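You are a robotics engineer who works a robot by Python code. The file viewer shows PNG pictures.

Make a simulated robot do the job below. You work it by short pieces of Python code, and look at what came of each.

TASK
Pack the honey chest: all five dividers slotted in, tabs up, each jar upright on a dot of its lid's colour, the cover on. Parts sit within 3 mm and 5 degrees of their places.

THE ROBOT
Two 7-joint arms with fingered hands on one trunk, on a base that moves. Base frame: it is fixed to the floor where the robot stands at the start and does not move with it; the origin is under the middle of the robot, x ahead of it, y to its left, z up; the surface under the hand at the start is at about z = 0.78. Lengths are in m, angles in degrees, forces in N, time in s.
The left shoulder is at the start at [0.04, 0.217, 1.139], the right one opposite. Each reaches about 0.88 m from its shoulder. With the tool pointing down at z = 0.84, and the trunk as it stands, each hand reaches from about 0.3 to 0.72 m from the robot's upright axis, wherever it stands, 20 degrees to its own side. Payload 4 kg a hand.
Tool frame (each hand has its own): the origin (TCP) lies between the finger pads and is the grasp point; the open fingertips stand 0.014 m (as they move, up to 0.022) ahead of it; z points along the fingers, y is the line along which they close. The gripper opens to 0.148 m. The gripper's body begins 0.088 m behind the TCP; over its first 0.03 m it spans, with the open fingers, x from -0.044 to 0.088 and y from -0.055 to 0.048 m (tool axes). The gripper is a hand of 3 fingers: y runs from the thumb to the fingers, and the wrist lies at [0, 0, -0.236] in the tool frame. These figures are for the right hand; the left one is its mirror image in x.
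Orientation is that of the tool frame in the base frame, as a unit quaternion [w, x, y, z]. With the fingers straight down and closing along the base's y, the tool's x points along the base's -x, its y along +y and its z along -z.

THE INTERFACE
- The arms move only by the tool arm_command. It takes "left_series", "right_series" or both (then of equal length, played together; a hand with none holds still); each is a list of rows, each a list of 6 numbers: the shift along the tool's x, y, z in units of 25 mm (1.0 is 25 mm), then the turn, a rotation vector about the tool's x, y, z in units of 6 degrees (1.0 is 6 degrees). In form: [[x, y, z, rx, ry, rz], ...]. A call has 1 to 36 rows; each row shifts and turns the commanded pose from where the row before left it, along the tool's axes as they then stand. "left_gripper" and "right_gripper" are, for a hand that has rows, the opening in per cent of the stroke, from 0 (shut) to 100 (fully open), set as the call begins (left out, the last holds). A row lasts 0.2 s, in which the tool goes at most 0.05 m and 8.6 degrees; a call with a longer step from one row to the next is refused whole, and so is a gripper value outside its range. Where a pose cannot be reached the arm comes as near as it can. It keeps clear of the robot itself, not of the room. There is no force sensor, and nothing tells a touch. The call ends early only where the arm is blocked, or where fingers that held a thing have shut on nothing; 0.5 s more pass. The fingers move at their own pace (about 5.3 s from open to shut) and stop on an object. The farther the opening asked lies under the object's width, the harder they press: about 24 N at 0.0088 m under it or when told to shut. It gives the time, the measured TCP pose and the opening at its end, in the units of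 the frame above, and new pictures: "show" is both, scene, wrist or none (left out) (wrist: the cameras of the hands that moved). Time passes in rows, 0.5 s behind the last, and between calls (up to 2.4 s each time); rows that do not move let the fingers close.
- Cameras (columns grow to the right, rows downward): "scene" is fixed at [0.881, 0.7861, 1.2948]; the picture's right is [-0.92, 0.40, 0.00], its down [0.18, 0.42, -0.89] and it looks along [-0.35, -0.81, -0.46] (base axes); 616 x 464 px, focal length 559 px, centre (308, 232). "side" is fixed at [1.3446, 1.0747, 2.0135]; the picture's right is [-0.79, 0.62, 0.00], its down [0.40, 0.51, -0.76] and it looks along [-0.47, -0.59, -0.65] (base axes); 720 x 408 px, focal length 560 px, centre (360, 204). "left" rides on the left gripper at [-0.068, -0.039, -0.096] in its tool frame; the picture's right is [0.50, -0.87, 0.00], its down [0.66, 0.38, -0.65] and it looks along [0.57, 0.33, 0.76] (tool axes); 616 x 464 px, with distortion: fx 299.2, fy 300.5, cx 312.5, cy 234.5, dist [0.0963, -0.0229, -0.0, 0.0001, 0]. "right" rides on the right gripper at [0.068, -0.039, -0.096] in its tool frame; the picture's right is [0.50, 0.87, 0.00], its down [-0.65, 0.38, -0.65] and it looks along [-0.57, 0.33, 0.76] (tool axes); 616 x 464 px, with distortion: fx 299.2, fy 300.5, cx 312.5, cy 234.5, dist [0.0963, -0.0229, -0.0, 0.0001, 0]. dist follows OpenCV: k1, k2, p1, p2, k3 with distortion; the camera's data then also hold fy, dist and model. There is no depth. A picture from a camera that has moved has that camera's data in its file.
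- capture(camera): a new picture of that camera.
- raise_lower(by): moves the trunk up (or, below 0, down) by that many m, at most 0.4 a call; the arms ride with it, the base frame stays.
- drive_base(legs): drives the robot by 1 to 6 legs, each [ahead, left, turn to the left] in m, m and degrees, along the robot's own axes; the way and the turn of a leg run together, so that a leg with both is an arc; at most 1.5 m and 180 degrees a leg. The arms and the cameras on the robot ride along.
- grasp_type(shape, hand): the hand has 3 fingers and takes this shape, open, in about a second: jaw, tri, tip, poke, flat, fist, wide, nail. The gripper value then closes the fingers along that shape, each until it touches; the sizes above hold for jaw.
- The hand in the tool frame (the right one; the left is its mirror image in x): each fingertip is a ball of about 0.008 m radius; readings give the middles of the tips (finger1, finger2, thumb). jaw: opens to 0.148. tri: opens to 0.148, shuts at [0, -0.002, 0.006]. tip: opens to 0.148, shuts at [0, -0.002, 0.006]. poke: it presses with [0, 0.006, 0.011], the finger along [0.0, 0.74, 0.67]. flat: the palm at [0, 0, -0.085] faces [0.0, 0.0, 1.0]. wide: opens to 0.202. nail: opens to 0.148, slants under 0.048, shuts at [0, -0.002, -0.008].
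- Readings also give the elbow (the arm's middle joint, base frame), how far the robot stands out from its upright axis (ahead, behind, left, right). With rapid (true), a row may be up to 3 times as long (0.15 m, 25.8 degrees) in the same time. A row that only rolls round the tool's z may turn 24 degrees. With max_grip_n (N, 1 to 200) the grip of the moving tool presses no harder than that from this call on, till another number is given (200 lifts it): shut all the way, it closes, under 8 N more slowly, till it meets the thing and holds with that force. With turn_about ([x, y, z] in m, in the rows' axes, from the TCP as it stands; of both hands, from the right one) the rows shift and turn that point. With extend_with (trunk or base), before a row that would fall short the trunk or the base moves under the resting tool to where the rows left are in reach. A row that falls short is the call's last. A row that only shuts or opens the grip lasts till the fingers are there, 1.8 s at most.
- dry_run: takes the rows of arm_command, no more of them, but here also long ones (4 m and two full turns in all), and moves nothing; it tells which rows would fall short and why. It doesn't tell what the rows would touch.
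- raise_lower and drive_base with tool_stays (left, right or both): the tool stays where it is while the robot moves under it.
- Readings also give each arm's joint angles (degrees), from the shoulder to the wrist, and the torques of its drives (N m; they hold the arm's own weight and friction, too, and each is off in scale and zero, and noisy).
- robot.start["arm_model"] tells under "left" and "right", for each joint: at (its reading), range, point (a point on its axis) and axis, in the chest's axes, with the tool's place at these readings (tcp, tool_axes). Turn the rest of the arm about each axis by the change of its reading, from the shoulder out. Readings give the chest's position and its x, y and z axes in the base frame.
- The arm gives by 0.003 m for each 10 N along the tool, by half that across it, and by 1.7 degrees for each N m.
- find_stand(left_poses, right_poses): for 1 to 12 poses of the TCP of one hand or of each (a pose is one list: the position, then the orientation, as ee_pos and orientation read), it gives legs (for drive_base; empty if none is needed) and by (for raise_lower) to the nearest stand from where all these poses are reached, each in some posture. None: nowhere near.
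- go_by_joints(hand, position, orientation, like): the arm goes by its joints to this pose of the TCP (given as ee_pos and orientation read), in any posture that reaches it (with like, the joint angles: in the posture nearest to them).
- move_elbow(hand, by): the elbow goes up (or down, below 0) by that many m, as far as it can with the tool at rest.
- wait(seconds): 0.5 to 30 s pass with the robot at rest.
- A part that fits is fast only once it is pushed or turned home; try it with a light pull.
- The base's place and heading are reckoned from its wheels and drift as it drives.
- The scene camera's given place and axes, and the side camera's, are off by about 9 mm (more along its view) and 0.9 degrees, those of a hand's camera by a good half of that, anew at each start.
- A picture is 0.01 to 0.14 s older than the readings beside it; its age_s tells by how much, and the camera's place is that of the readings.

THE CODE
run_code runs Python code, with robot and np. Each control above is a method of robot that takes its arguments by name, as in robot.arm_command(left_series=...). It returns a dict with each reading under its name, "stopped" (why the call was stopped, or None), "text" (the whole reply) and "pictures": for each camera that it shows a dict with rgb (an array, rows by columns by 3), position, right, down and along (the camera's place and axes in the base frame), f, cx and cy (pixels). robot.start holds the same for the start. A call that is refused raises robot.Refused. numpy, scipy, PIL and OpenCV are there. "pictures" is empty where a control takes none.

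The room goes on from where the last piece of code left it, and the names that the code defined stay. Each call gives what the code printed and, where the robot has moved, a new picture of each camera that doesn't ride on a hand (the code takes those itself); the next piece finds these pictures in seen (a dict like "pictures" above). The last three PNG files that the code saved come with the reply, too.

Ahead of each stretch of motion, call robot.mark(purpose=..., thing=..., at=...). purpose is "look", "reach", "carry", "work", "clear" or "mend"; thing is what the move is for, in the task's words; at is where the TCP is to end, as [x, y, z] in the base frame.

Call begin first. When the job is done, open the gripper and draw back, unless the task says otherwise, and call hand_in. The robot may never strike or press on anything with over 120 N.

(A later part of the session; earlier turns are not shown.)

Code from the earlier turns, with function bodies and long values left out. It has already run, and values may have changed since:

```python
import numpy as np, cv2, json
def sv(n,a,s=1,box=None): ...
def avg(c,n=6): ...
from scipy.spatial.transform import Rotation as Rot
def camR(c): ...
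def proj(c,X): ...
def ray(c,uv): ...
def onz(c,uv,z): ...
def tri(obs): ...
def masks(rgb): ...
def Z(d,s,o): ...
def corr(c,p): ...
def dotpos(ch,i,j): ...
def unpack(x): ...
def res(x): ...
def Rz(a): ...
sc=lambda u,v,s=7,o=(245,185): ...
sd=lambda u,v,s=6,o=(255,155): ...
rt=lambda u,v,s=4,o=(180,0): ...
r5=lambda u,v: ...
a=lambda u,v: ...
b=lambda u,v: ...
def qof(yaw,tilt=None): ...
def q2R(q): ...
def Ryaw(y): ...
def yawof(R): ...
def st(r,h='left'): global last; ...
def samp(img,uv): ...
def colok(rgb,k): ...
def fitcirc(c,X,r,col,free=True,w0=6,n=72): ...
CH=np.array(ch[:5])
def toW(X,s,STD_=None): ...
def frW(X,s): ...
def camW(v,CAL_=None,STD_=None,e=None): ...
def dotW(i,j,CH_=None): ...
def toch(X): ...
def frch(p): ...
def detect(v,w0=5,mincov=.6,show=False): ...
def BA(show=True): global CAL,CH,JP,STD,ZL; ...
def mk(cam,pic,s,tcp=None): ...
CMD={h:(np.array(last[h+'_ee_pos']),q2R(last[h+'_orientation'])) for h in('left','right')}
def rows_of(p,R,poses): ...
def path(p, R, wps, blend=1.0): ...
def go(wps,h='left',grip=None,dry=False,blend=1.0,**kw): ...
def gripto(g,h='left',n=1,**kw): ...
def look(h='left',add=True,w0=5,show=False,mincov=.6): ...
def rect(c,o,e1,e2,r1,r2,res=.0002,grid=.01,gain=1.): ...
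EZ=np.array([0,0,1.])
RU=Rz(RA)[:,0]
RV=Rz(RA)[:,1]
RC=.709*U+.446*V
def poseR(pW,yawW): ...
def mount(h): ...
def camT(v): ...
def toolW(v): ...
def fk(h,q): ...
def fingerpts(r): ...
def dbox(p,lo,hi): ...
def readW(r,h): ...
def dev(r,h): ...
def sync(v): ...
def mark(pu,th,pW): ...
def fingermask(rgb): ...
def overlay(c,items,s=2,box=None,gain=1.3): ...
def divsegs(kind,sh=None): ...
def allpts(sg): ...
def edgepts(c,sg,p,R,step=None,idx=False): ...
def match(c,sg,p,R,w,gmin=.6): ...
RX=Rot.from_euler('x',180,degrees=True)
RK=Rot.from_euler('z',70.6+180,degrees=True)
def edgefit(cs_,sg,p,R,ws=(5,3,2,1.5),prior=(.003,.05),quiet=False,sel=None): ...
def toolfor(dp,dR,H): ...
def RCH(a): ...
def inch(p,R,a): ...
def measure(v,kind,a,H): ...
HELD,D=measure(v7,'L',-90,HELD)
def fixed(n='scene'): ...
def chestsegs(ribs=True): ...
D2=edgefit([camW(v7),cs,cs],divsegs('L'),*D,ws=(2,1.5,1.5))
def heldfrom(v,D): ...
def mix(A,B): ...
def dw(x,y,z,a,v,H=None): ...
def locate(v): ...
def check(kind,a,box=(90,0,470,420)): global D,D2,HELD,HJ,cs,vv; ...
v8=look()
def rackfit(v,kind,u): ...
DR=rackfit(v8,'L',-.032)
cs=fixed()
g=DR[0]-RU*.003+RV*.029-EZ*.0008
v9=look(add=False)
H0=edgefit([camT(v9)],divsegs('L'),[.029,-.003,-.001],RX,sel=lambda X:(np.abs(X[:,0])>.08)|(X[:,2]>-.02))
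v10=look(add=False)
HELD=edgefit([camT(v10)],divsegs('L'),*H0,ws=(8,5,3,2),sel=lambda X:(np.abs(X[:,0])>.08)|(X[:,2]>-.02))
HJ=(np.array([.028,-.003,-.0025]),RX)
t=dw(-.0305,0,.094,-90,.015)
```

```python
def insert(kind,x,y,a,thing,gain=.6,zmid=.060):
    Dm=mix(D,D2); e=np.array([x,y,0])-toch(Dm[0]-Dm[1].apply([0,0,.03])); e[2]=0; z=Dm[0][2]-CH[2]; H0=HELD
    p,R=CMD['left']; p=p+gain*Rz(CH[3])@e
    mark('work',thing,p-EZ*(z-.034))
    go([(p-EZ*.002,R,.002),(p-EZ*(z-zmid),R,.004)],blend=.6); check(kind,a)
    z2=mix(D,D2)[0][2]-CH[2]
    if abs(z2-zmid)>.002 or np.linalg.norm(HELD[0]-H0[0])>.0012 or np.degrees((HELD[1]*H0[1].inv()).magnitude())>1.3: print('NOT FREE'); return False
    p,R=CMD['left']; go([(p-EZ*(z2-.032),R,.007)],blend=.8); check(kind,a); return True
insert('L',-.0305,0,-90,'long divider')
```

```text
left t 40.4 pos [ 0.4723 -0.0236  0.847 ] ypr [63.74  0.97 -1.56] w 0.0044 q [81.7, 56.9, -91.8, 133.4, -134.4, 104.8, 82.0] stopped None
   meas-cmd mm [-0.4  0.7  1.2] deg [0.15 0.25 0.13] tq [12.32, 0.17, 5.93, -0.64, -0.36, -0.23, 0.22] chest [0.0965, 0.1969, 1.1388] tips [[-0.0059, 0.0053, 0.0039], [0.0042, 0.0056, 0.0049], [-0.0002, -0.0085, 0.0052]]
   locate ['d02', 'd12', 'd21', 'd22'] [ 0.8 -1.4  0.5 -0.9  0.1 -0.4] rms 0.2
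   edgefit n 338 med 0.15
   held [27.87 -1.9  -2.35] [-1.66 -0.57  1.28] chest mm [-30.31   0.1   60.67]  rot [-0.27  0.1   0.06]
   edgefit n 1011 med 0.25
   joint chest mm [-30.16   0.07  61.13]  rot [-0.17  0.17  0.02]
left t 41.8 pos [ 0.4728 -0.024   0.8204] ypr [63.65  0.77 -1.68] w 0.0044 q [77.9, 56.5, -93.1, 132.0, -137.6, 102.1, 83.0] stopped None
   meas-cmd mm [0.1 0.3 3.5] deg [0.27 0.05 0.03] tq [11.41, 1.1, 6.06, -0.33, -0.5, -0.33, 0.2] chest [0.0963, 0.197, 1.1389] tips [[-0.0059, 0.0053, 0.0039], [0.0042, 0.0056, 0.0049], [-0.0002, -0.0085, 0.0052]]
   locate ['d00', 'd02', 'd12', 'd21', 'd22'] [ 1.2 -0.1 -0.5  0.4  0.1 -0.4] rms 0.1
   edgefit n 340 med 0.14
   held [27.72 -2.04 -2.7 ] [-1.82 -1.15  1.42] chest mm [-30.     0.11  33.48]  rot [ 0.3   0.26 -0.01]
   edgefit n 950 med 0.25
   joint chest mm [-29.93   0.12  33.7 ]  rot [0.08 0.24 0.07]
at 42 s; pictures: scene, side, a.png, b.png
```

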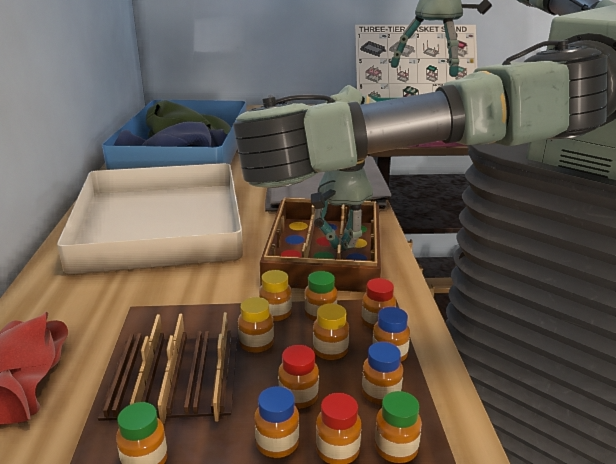

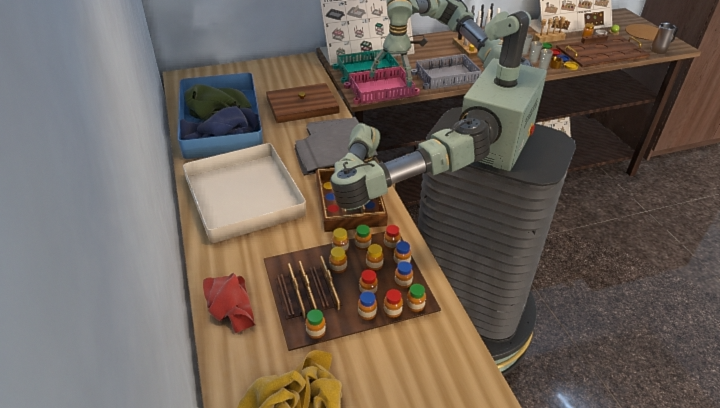

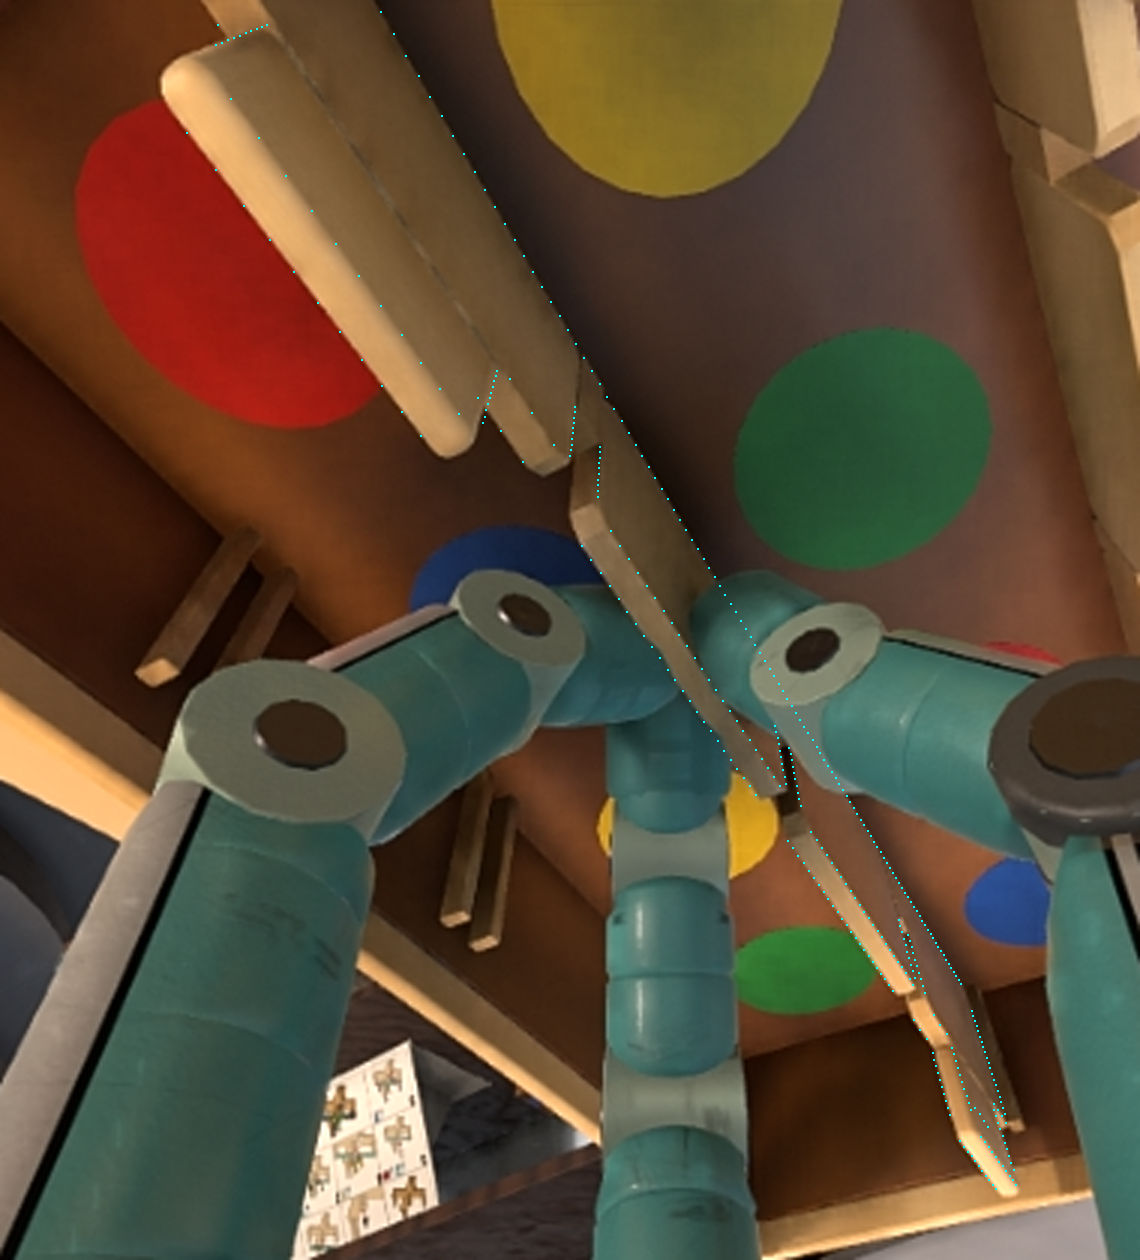

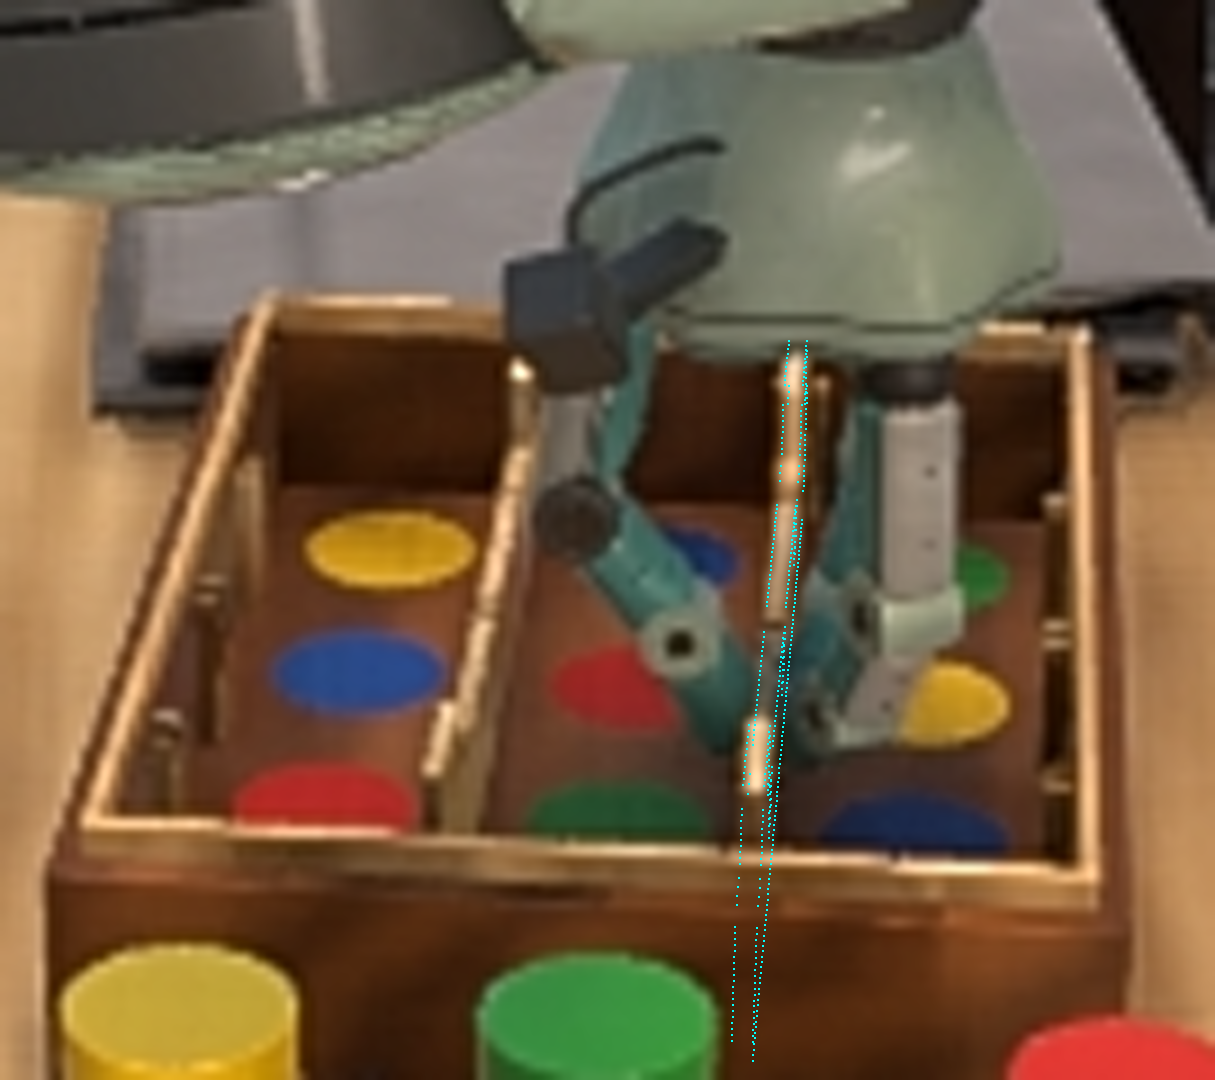

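```python
def torack(u,prev):
    global v8,DR
    p,R=CMD['left']; mark('clear',prev,np.r_[p[:2],.905]); gripto(13)
    gS=RC+RU*(u-.0026)+RV*.0013+EZ*.8416
    mark('reach','short divider',gS)
    go([(p+EZ*.02,R,.015),(np.r_[p[:2],.905],R,.03),(np.r_[gS[:2],.91],Ryaw(70.6),.04),(gS+EZ*.03,Ryaw(70.6),.02)])
    v8=look()
    if v8['obs']: locate(v8)
    DR=rackfit(v8,'S',u)
torack(.032,'long divider')
```

```text
left t 42.9 pos [ 0.4726 -0.0248  0.818 ] ypr [63.74  0.87 -1.62] w 0.0203 q [77.7, 56.4, -93.1, 131.9, -137.8, 101.9, 83.0] stopped None
   meas-cmd mm [-0.1 -0.5  1.1] deg [0.21 0.15 0.13] tq [12.39, 1.14, 6.4, 0.4, -0.2, -0.1, 0.17] chest [0.0964, 0.197, 1.1388] tips [[-0.0154, 0.0093, 0.0053], [0.0162, 0.0093, 0.0056], [0.0004, -0.0169, 0.0065]]
left t 47.2 pos [0.8472 0.1795 0.8717] ypr [71.61 -0.13  0.19] w 0.019 q [81.9, 88.7, -87.3, 76.4, -120.9, 102.2, 1.9] stopped None
   meas-cmd mm [0.2 2.  0.1] deg [0.19 0.13 0.04] tq [6.73, 2.3, 6.92, -1.19, -0.17, -0.2, 0.26] chest [0.0982, 0.1976, 1.1381] tips [[-0.0152, 0.0093, 0.0061], [0.0162, 0.0093, 0.0056], [0.0004, -0.0169, 0.0065]]
   locate ['Y1'] [ 0.3 -1.4  0.8 -0.2  0.3  0.5] rms 0.01
   edgefit n 152 med 0.13
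   rack [ 30.15  -0.66 825.12] [0.04 0.02 0.02] tool [ 29.88   2.24 871.62] [70.64 -0.25  0.15]
at 47 s; pictures: scene, side, a.png
```

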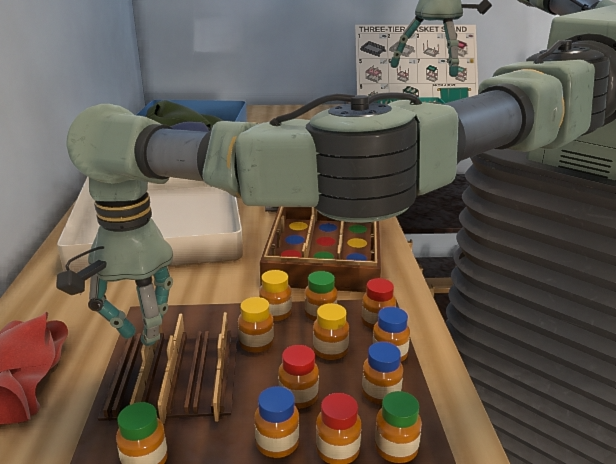

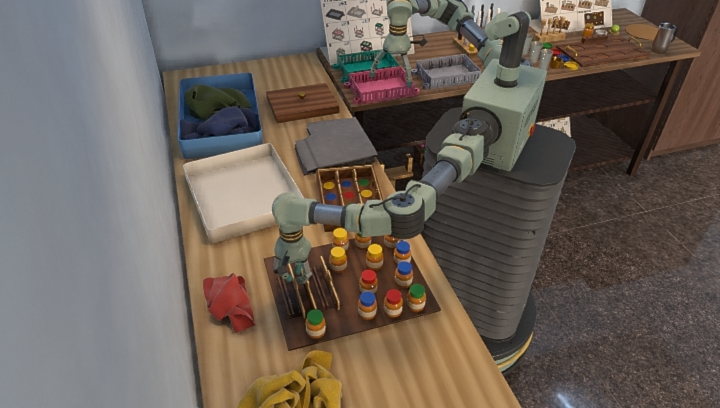

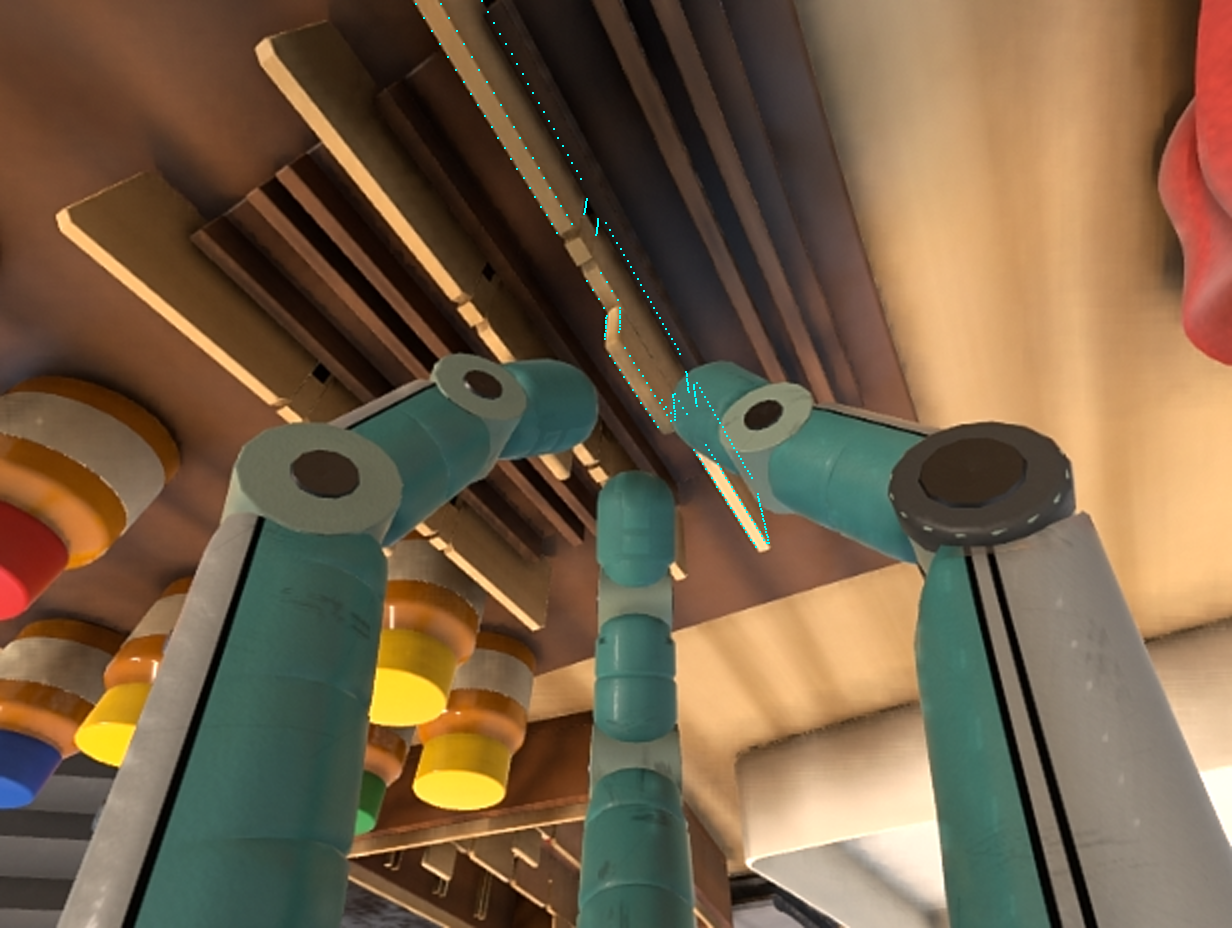

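```python
SEL=lambda X:(np.abs(X[:,0])>.08)|(X[:,2]>-.02)
def pinch(u):
    global HELD,g
    DR=edgefit([camW(v8)],divsegs('S'),RC+RU*u+RV*.0013+EZ*.827,RK,ws=(5,3,2,1.5),prior=(np.array([.003,.003,.0001]),.004),sel=SEL); print(np.array([(DR[0]-RC)@RU,(DR[0]-RC)@RV,DR[0][2]])*1000)
    CMD['left']=mix(CMD['left'],mix(toolW(v8),mix(toolW(v8),toolW(v8))))
    g=DR[0]-RU*.0027+EZ*.0146
    go([(g+EZ*.02,Ryaw(70.6),.01),(g,Ryaw(70.6),.012)],blend=.8)
    v9=look(add=False); H0=edgefit([camT(v9)],divsegs('S'),[0,-.0027,.0146],RX,ws=(7,5,3,2),prior=(.003,.01),sel=SEL); print(H0[0]*1000,np.degrees((H0[1]*RX).as_rotvec()))
    if abs(H0[0][1]+.0027)<.0015 and abs(H0[0][2]-.0146)<.002: gripto(0)
    v10=look(add=False); HELD=edgefit([camT(v10)],divsegs('S'),*H0,ws=(8,5,3,2),sel=SEL); print(HELD[0]*1000,np.degrees((HELD[1]*RX).as_rotvec()))
    sv('a.png',overlay(camT(v10),[(divsegs('S'),*HELD)],2))
pinch(.032)
```

```text
edgefit n 151 med 0.11
[ 30.6566   0.2113 826.9924]
left t 48.5 pos [0.8446 0.1783 0.841 ] ypr [71.61 -0.13  0.19] w 0.019 q [78.1, 88.3, -89.1, 76.5, -116.5, 94.8, 5.6] stopped None
   meas-cmd mm [-0.7  1.4 -0.6] deg [0.19 0.13 0.04] tq [6.54, 3.92, 6.63, -1.4, -0.12, -0.21, 0.27] chest [0.0981, 0.1976, 1.1381] tips [[-0.0152, 0.0093, 0.0061], [0.0162, 0.0093, 0.0056], [0.0004, -0.0169, 0.0065]]
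   edgefit n 186 med 0.13
[ 2.0214 -2.9486 15.9336] [0.4577 0.2685 0.0024]
left t 50.3 pos [0.8449 0.1781 0.8407] ypr [71.61 -0.16  0.03] w 0.0031 q [78.0, 88.3, -89.1, 76.6, -116.4, 94.6, 5.7] stopped None
   meas-cmd mm [-0.4  1.1 -0.9] deg [ 0.16 -0.03  0.04] tq [6.85, 4.09, 6.84, -1.27, -0.07, 0.11, 0.21] chest [0.0984, 0.1975, 1.1381] tips [[-0.005, 0.0051, 0.0043], [0.0049, 0.0052, 0.0047], [-0.0008, -0.0091, 0.0051]]
   edgefit n 146 med 0.13
[-0.3165 -2.1928 12.0245] [ 1.5453 -0.4233  0.1775]
at 50 s; pictures: scene, side, a.png
```

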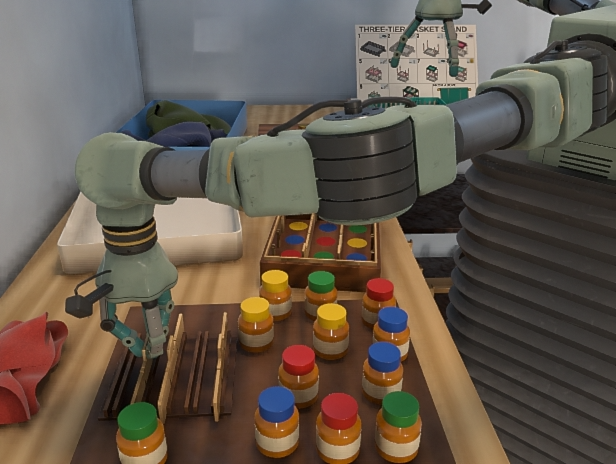

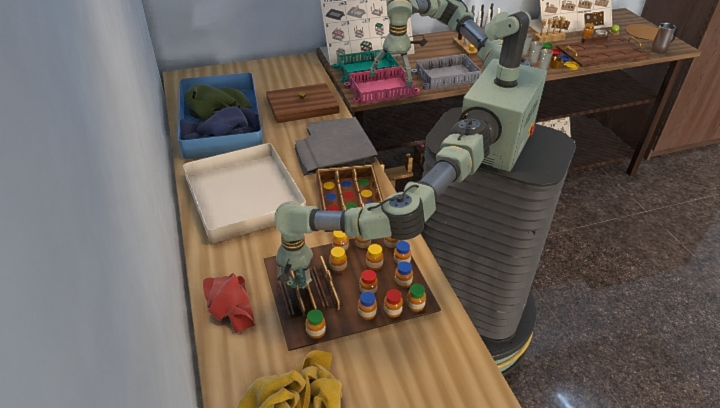

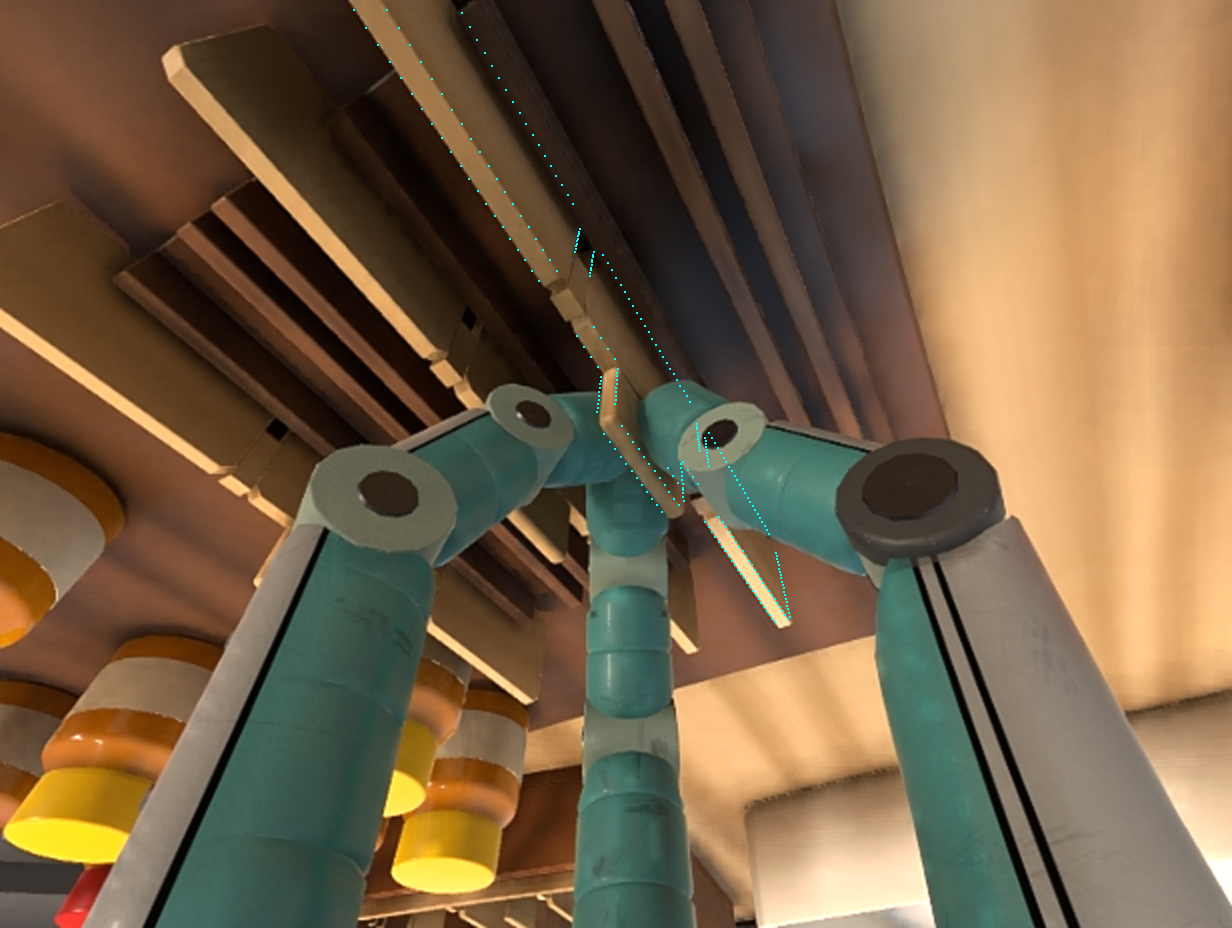

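```python
def carryS(y,a):
    global HJ
    HJ=(np.array([0.0003,-.0025,.0125]),RX)
    t=dw(0,y,.094,a,.015); mark('carry','short divider',dw(0,y,.034,a,0)[0])
    go([(g+EZ*.025,Ryaw(70.6),.01),(g+EZ*.10,Ryaw(70.6),.025),(np.r_[t[0][:2],.94],t[1],.035),t])
    check('S',a)
carryS(-.0607,180)
```

```text
left t 55.8 pos [ 0.4617 -0.1158  0.8965] ypr [-27.43   0.08  -0.14] w 0.0029 q [85.7, 44.2, -84.9, 115.6, -129.5, 113.8, -19.2] stopped None
   meas-cmd mm [-0.7  0.6  0.8] deg [-0.08  0.14  0.32] tq [16.04, 0.23, 7.31, -0.92, -0.25, -0.11, 0.24] chest [0.0969, 0.1965, 1.1377] tips [[-0.0041, 0.0054, 0.004], [0.006, 0.0043, 0.005], [-0.0001, -0.0092, 0.0059]]
   locate ['d01', 'd21', 'd22', 'd31', 'd32'] [ 0.7  0.3 -0.6  0.7  0.1 -0.6] rms 0.28
   edgefit n 145 med 0.43
   held [-2.98 -3.72  7.71] [-0.87 -4.88  1.  ] chest mm [  4.07 -61.67  99.39]  rot [ 0.62 -4.86 -0.73]
   edgefit n 604 med 0.31
   joint chest mm [  1.43 -60.68  97.31]  rot [ 1.13 -0.44  0.74]
at 56 s; pictures: scene, side, a.png, b.png
```

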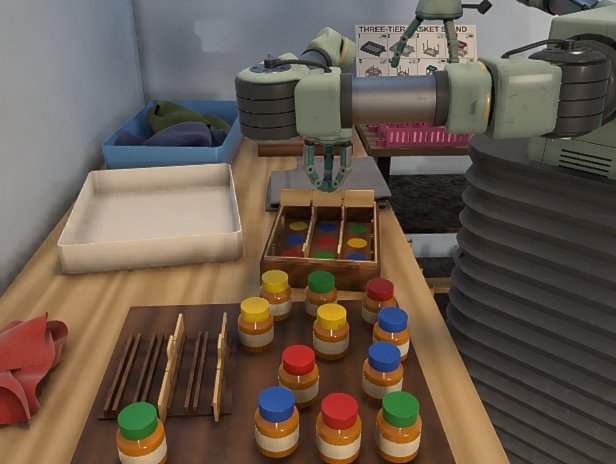

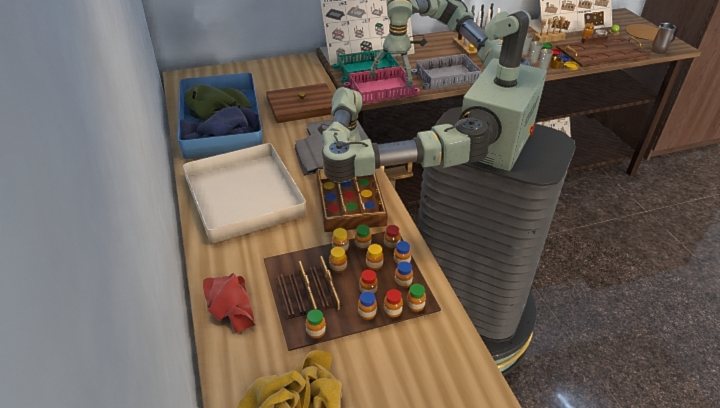

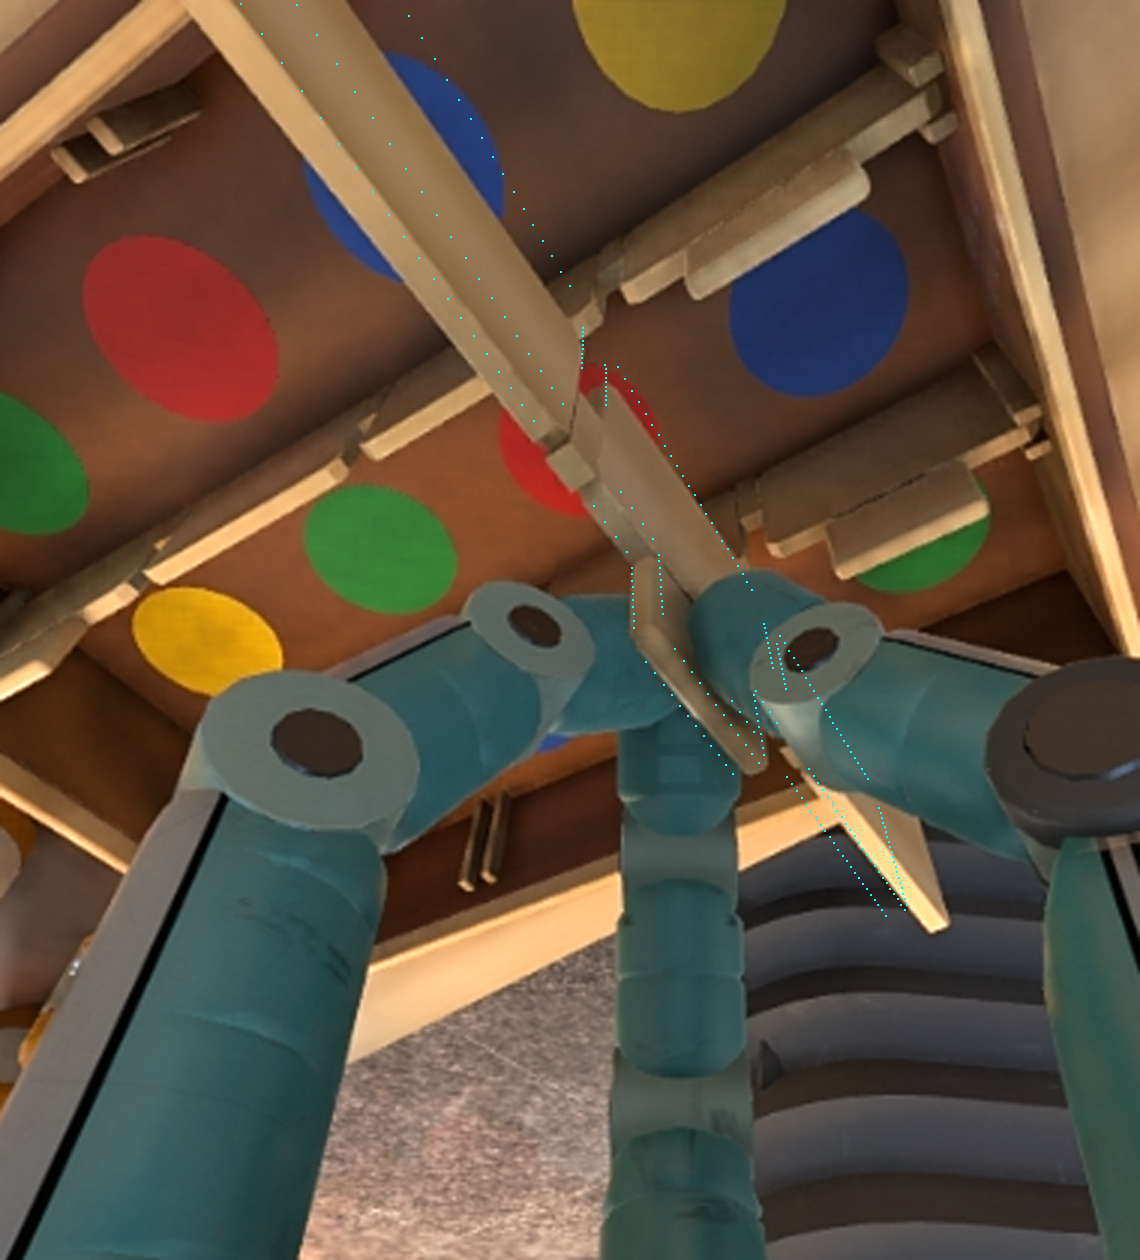

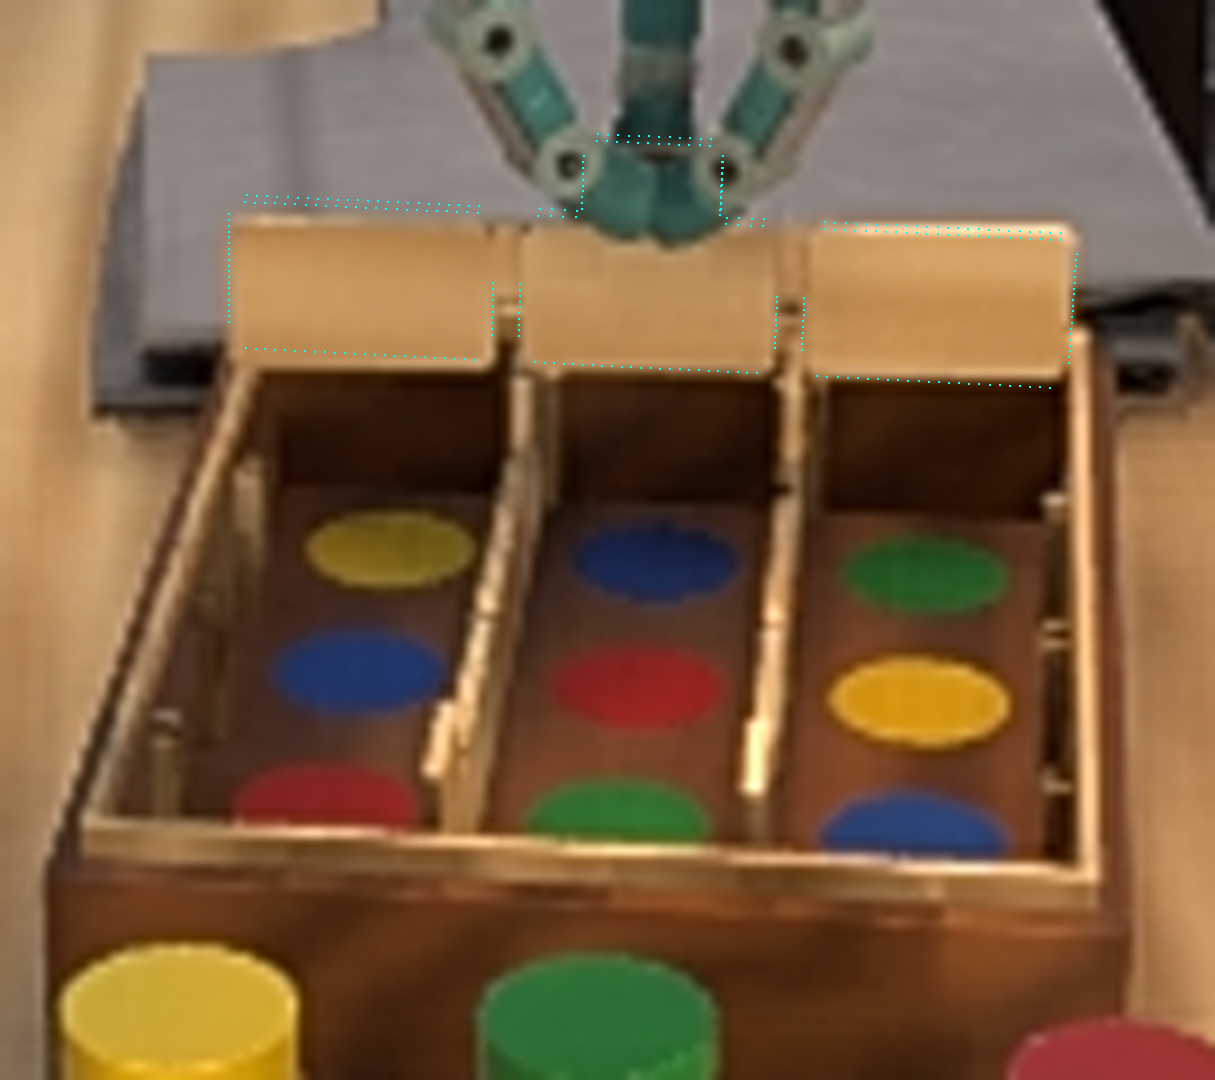

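```python
def score(c,sg,p,R):
    ix,q,N=match(c,sg,p,R,1.5,gmin=1.2); d=((proj(c,p+R.apply(allpts(sg)[ix]))-q)*N).sum(1); return np.exp(-.5*(d/.4)**2).sum()
def multifit(cl,sg,p,R,yaws=(-6,-4,-2,0,2,4,6),pits=(-2,0,2),rolls=(-3,0,3)):
    best=[]
    for y in yaws:
        for pi in pits:
            for ro in rolls:
                try: F=edgefit(cl,sg,p,R*Rot.from_rotvec(np.radians([ro,pi,y])),ws=(8,5,3,2,1.5),quiet=True,prior=(.002,.05)); best.append((sum(score(c,sg,*F) for c in cl),F))
                except Exception as e: pass
    best.sort(key=lambda b:-b[0]); print('   scores',[round(b[0]) for b in best[:6]]); return best[0][1]
def check(kind,a,box=(90,0,470,420),multi=False):
    global HELD,HJ,vv,cs,D,D2
    vv=look(); locate(vv); cs=fixed(); cw=camW(vv); p,R=toolW(vv); sg=divsegs(kind); D0=(p+R.apply(HJ[0]),R*HJ[1])
    D2=multifit([cw,cs],sg,*D0) if multi else edgefit([cw,cs],sg,*D0,ws=(5,3,2,1.5))
    D2=edgefit([cw,cs],sg,*D2,ws=(2,1.5,1.5),quiet=True); D=edgefit([cw],sg,*D2,ws=(2,1.5,1.5))
    HELD=heldfrom(vv,D2); HJ=heldfrom(vv,mix(D2,mix(D,D2)))
    print('   held',np.round(HELD[0]*1000,2),np.round(np.degrees((HELD[1]*RX).as_rotvec()),2)); print('   hand ',inch(*D,a)); print('   joint',inch(*D2,a))
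    sv('a.png',overlay(cw,[(sg,*D2)],3,box)); sv('b.png',overlay(cs,[(sg,*D2)],9,(255,165,390,285)))
HJ=(np.array([0.0003,-.0025,.0125]),RX); check('S',180,multi=True)
```

```text
locate ['d01', 'd21', 'd22', 'd31', 'd32'] [ 0.7  0.3 -0.6  0.7  0.2 -0.6] rms 0.3
   scores [362, 362, 362, 362, 362, 362]
   edgefit n 192 med 0.09
   held [-0.21 -2.66 11.38] [-0.91  0.11 -4.08]
   hand  chest mm [  1.05 -60.46  95.17]  rot [0.57 0.27 4.39]
   joint chest mm [  1.3  -60.64  95.72]  rot [0.65 0.15 4.35]
at 56 s; pictures: a.png, b.png
```

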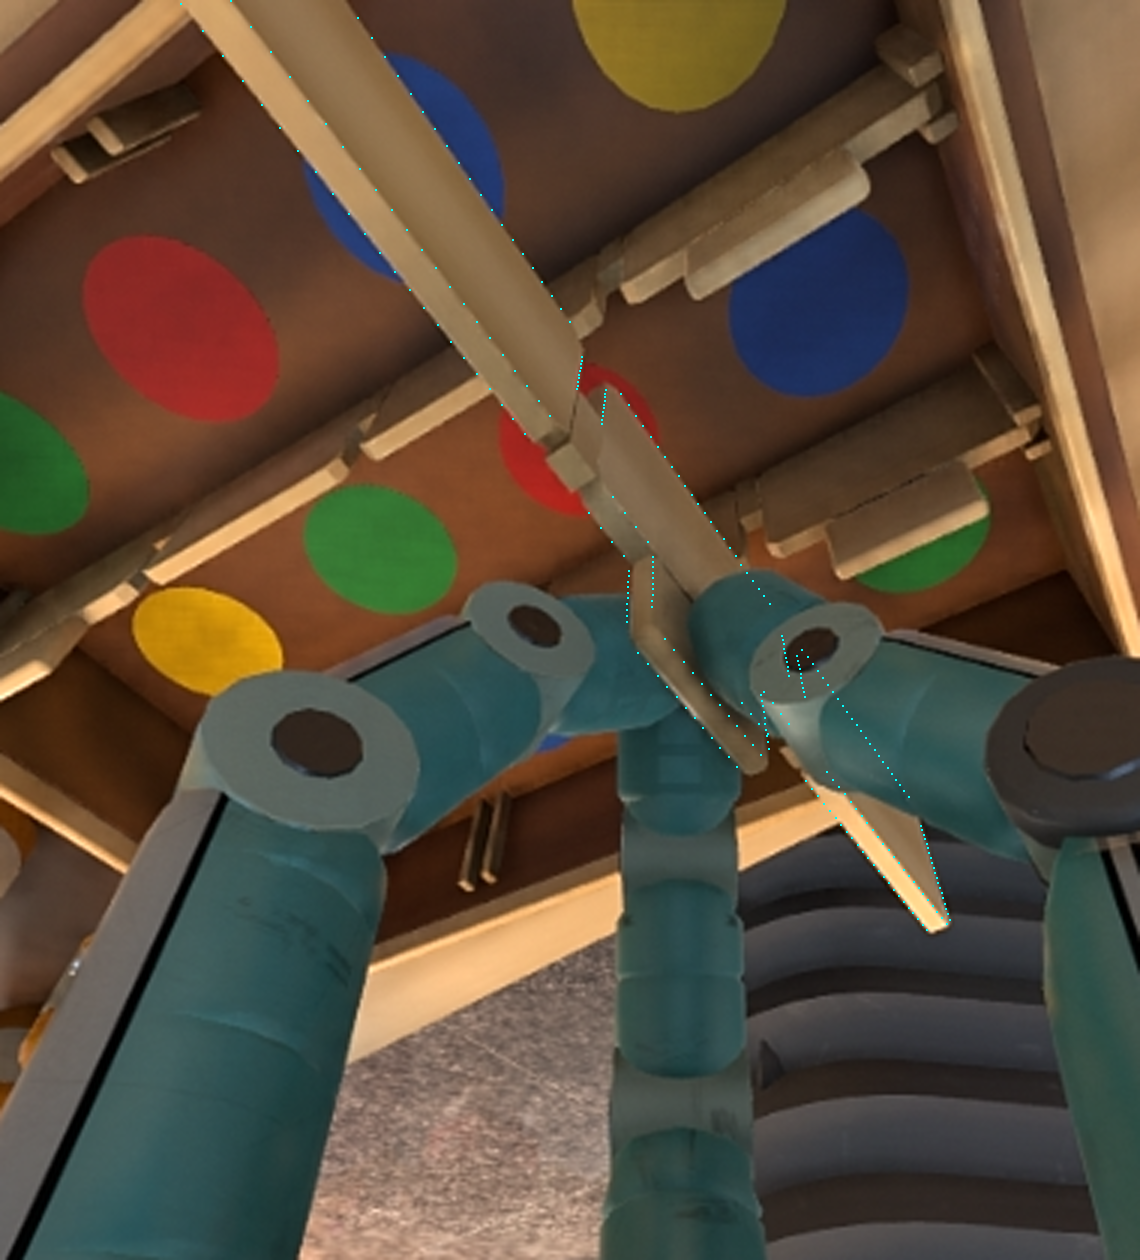

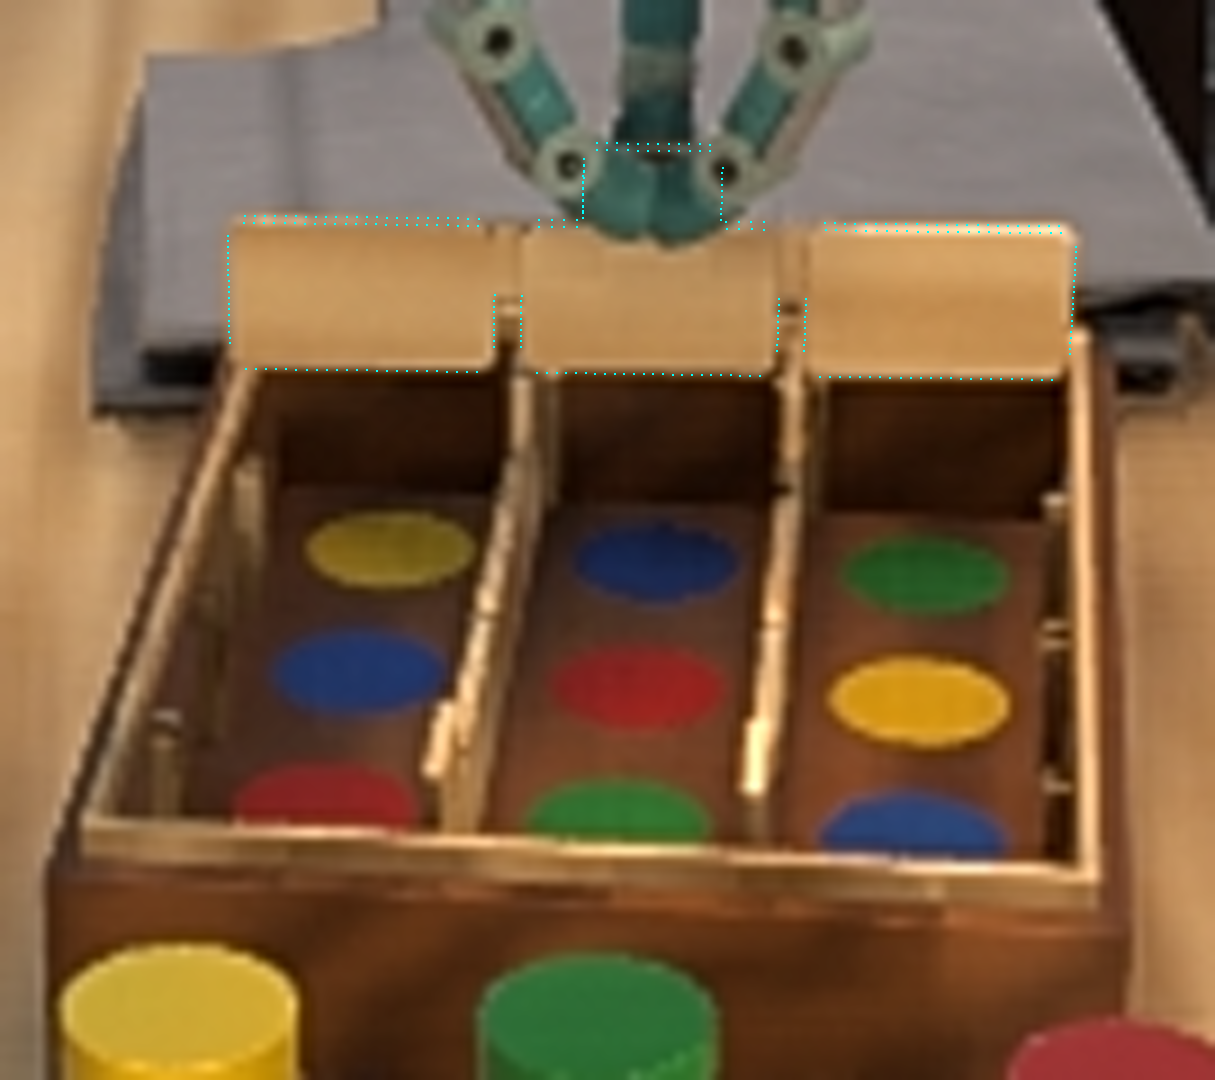

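```python
def longs(v):
    for x in(.0305,-.0305):
        F=edgefit([camW(v),cs],divsegs('L'),frch([x,0,CH[2]+.0337]),RCH(-90),ws=(3,2,1.5),prior=(np.array([.002,.002,.0003]),np.array([.03,.002,.01])),quiet=True); print('   long',inch(*F,-90))
longs(vv)
sync(vv)
go([dw(0,-.0609,.088,180,.003),dw(0,-.0609,.072,180,.005)],blend=.6)
check('S',180); longs(vv)
```

```text
long chest mm [30.35 -0.08 34.1 ]  rot [-0.04  0.25  0.01]
   long chest mm [-29.78   0.46  34.03]  rot [-0.02  0.25  0.04]
   sync mm [ 0.8 -0.1  0.6] deg [-0.22  0.15  0.26]
left t 57.9 pos [ 0.4616 -0.1156  0.8744] ypr [-31.8    0.25  -0.79] w 0.003 q [83.3, 44.6, -86.0, 115.6, -130.6, 110.3, -22.2] stopped None
   meas-cmd mm [-0.6  0.6  1.8] deg [0.31 0.31 0.05] tq [14.1, -0.14, 6.02, -0.38, 0.2, -0.06, 0.18] chest [0.097, 0.1966, 1.1377] tips [[-0.0041, 0.0054, 0.004], [0.006, 0.0043, 0.005], [-0.0001, -0.0092, 0.0059]]
   locate ['d01', 'd22', 'd32', 'B2'] [ 0.6 -1.4 -0.3  0.5  0.  -0.8] rms 0.15
   edgefit n 458 med 0.16
   edgefit n 200 med 0.11
   held [ 0.46 -2.97 10.87] [-1.07  3.5  -6.65]
   hand  chest mm [  0.6  -60.93  73.48]  rot [0.49 3.49 2.49]
   joint chest mm [  0.58 -60.89  73.36]  rot [0.49 3.63 2.53]
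   long chest mm [30.39 -0.22 33.99]  rot [-0.03  0.32  0.03]
   long chest mm [-29.77   0.16  33.72]  rot [ 0.07  0.55 -0.03]
at 58 s; pictures: scene, side, a.png, b.png
```

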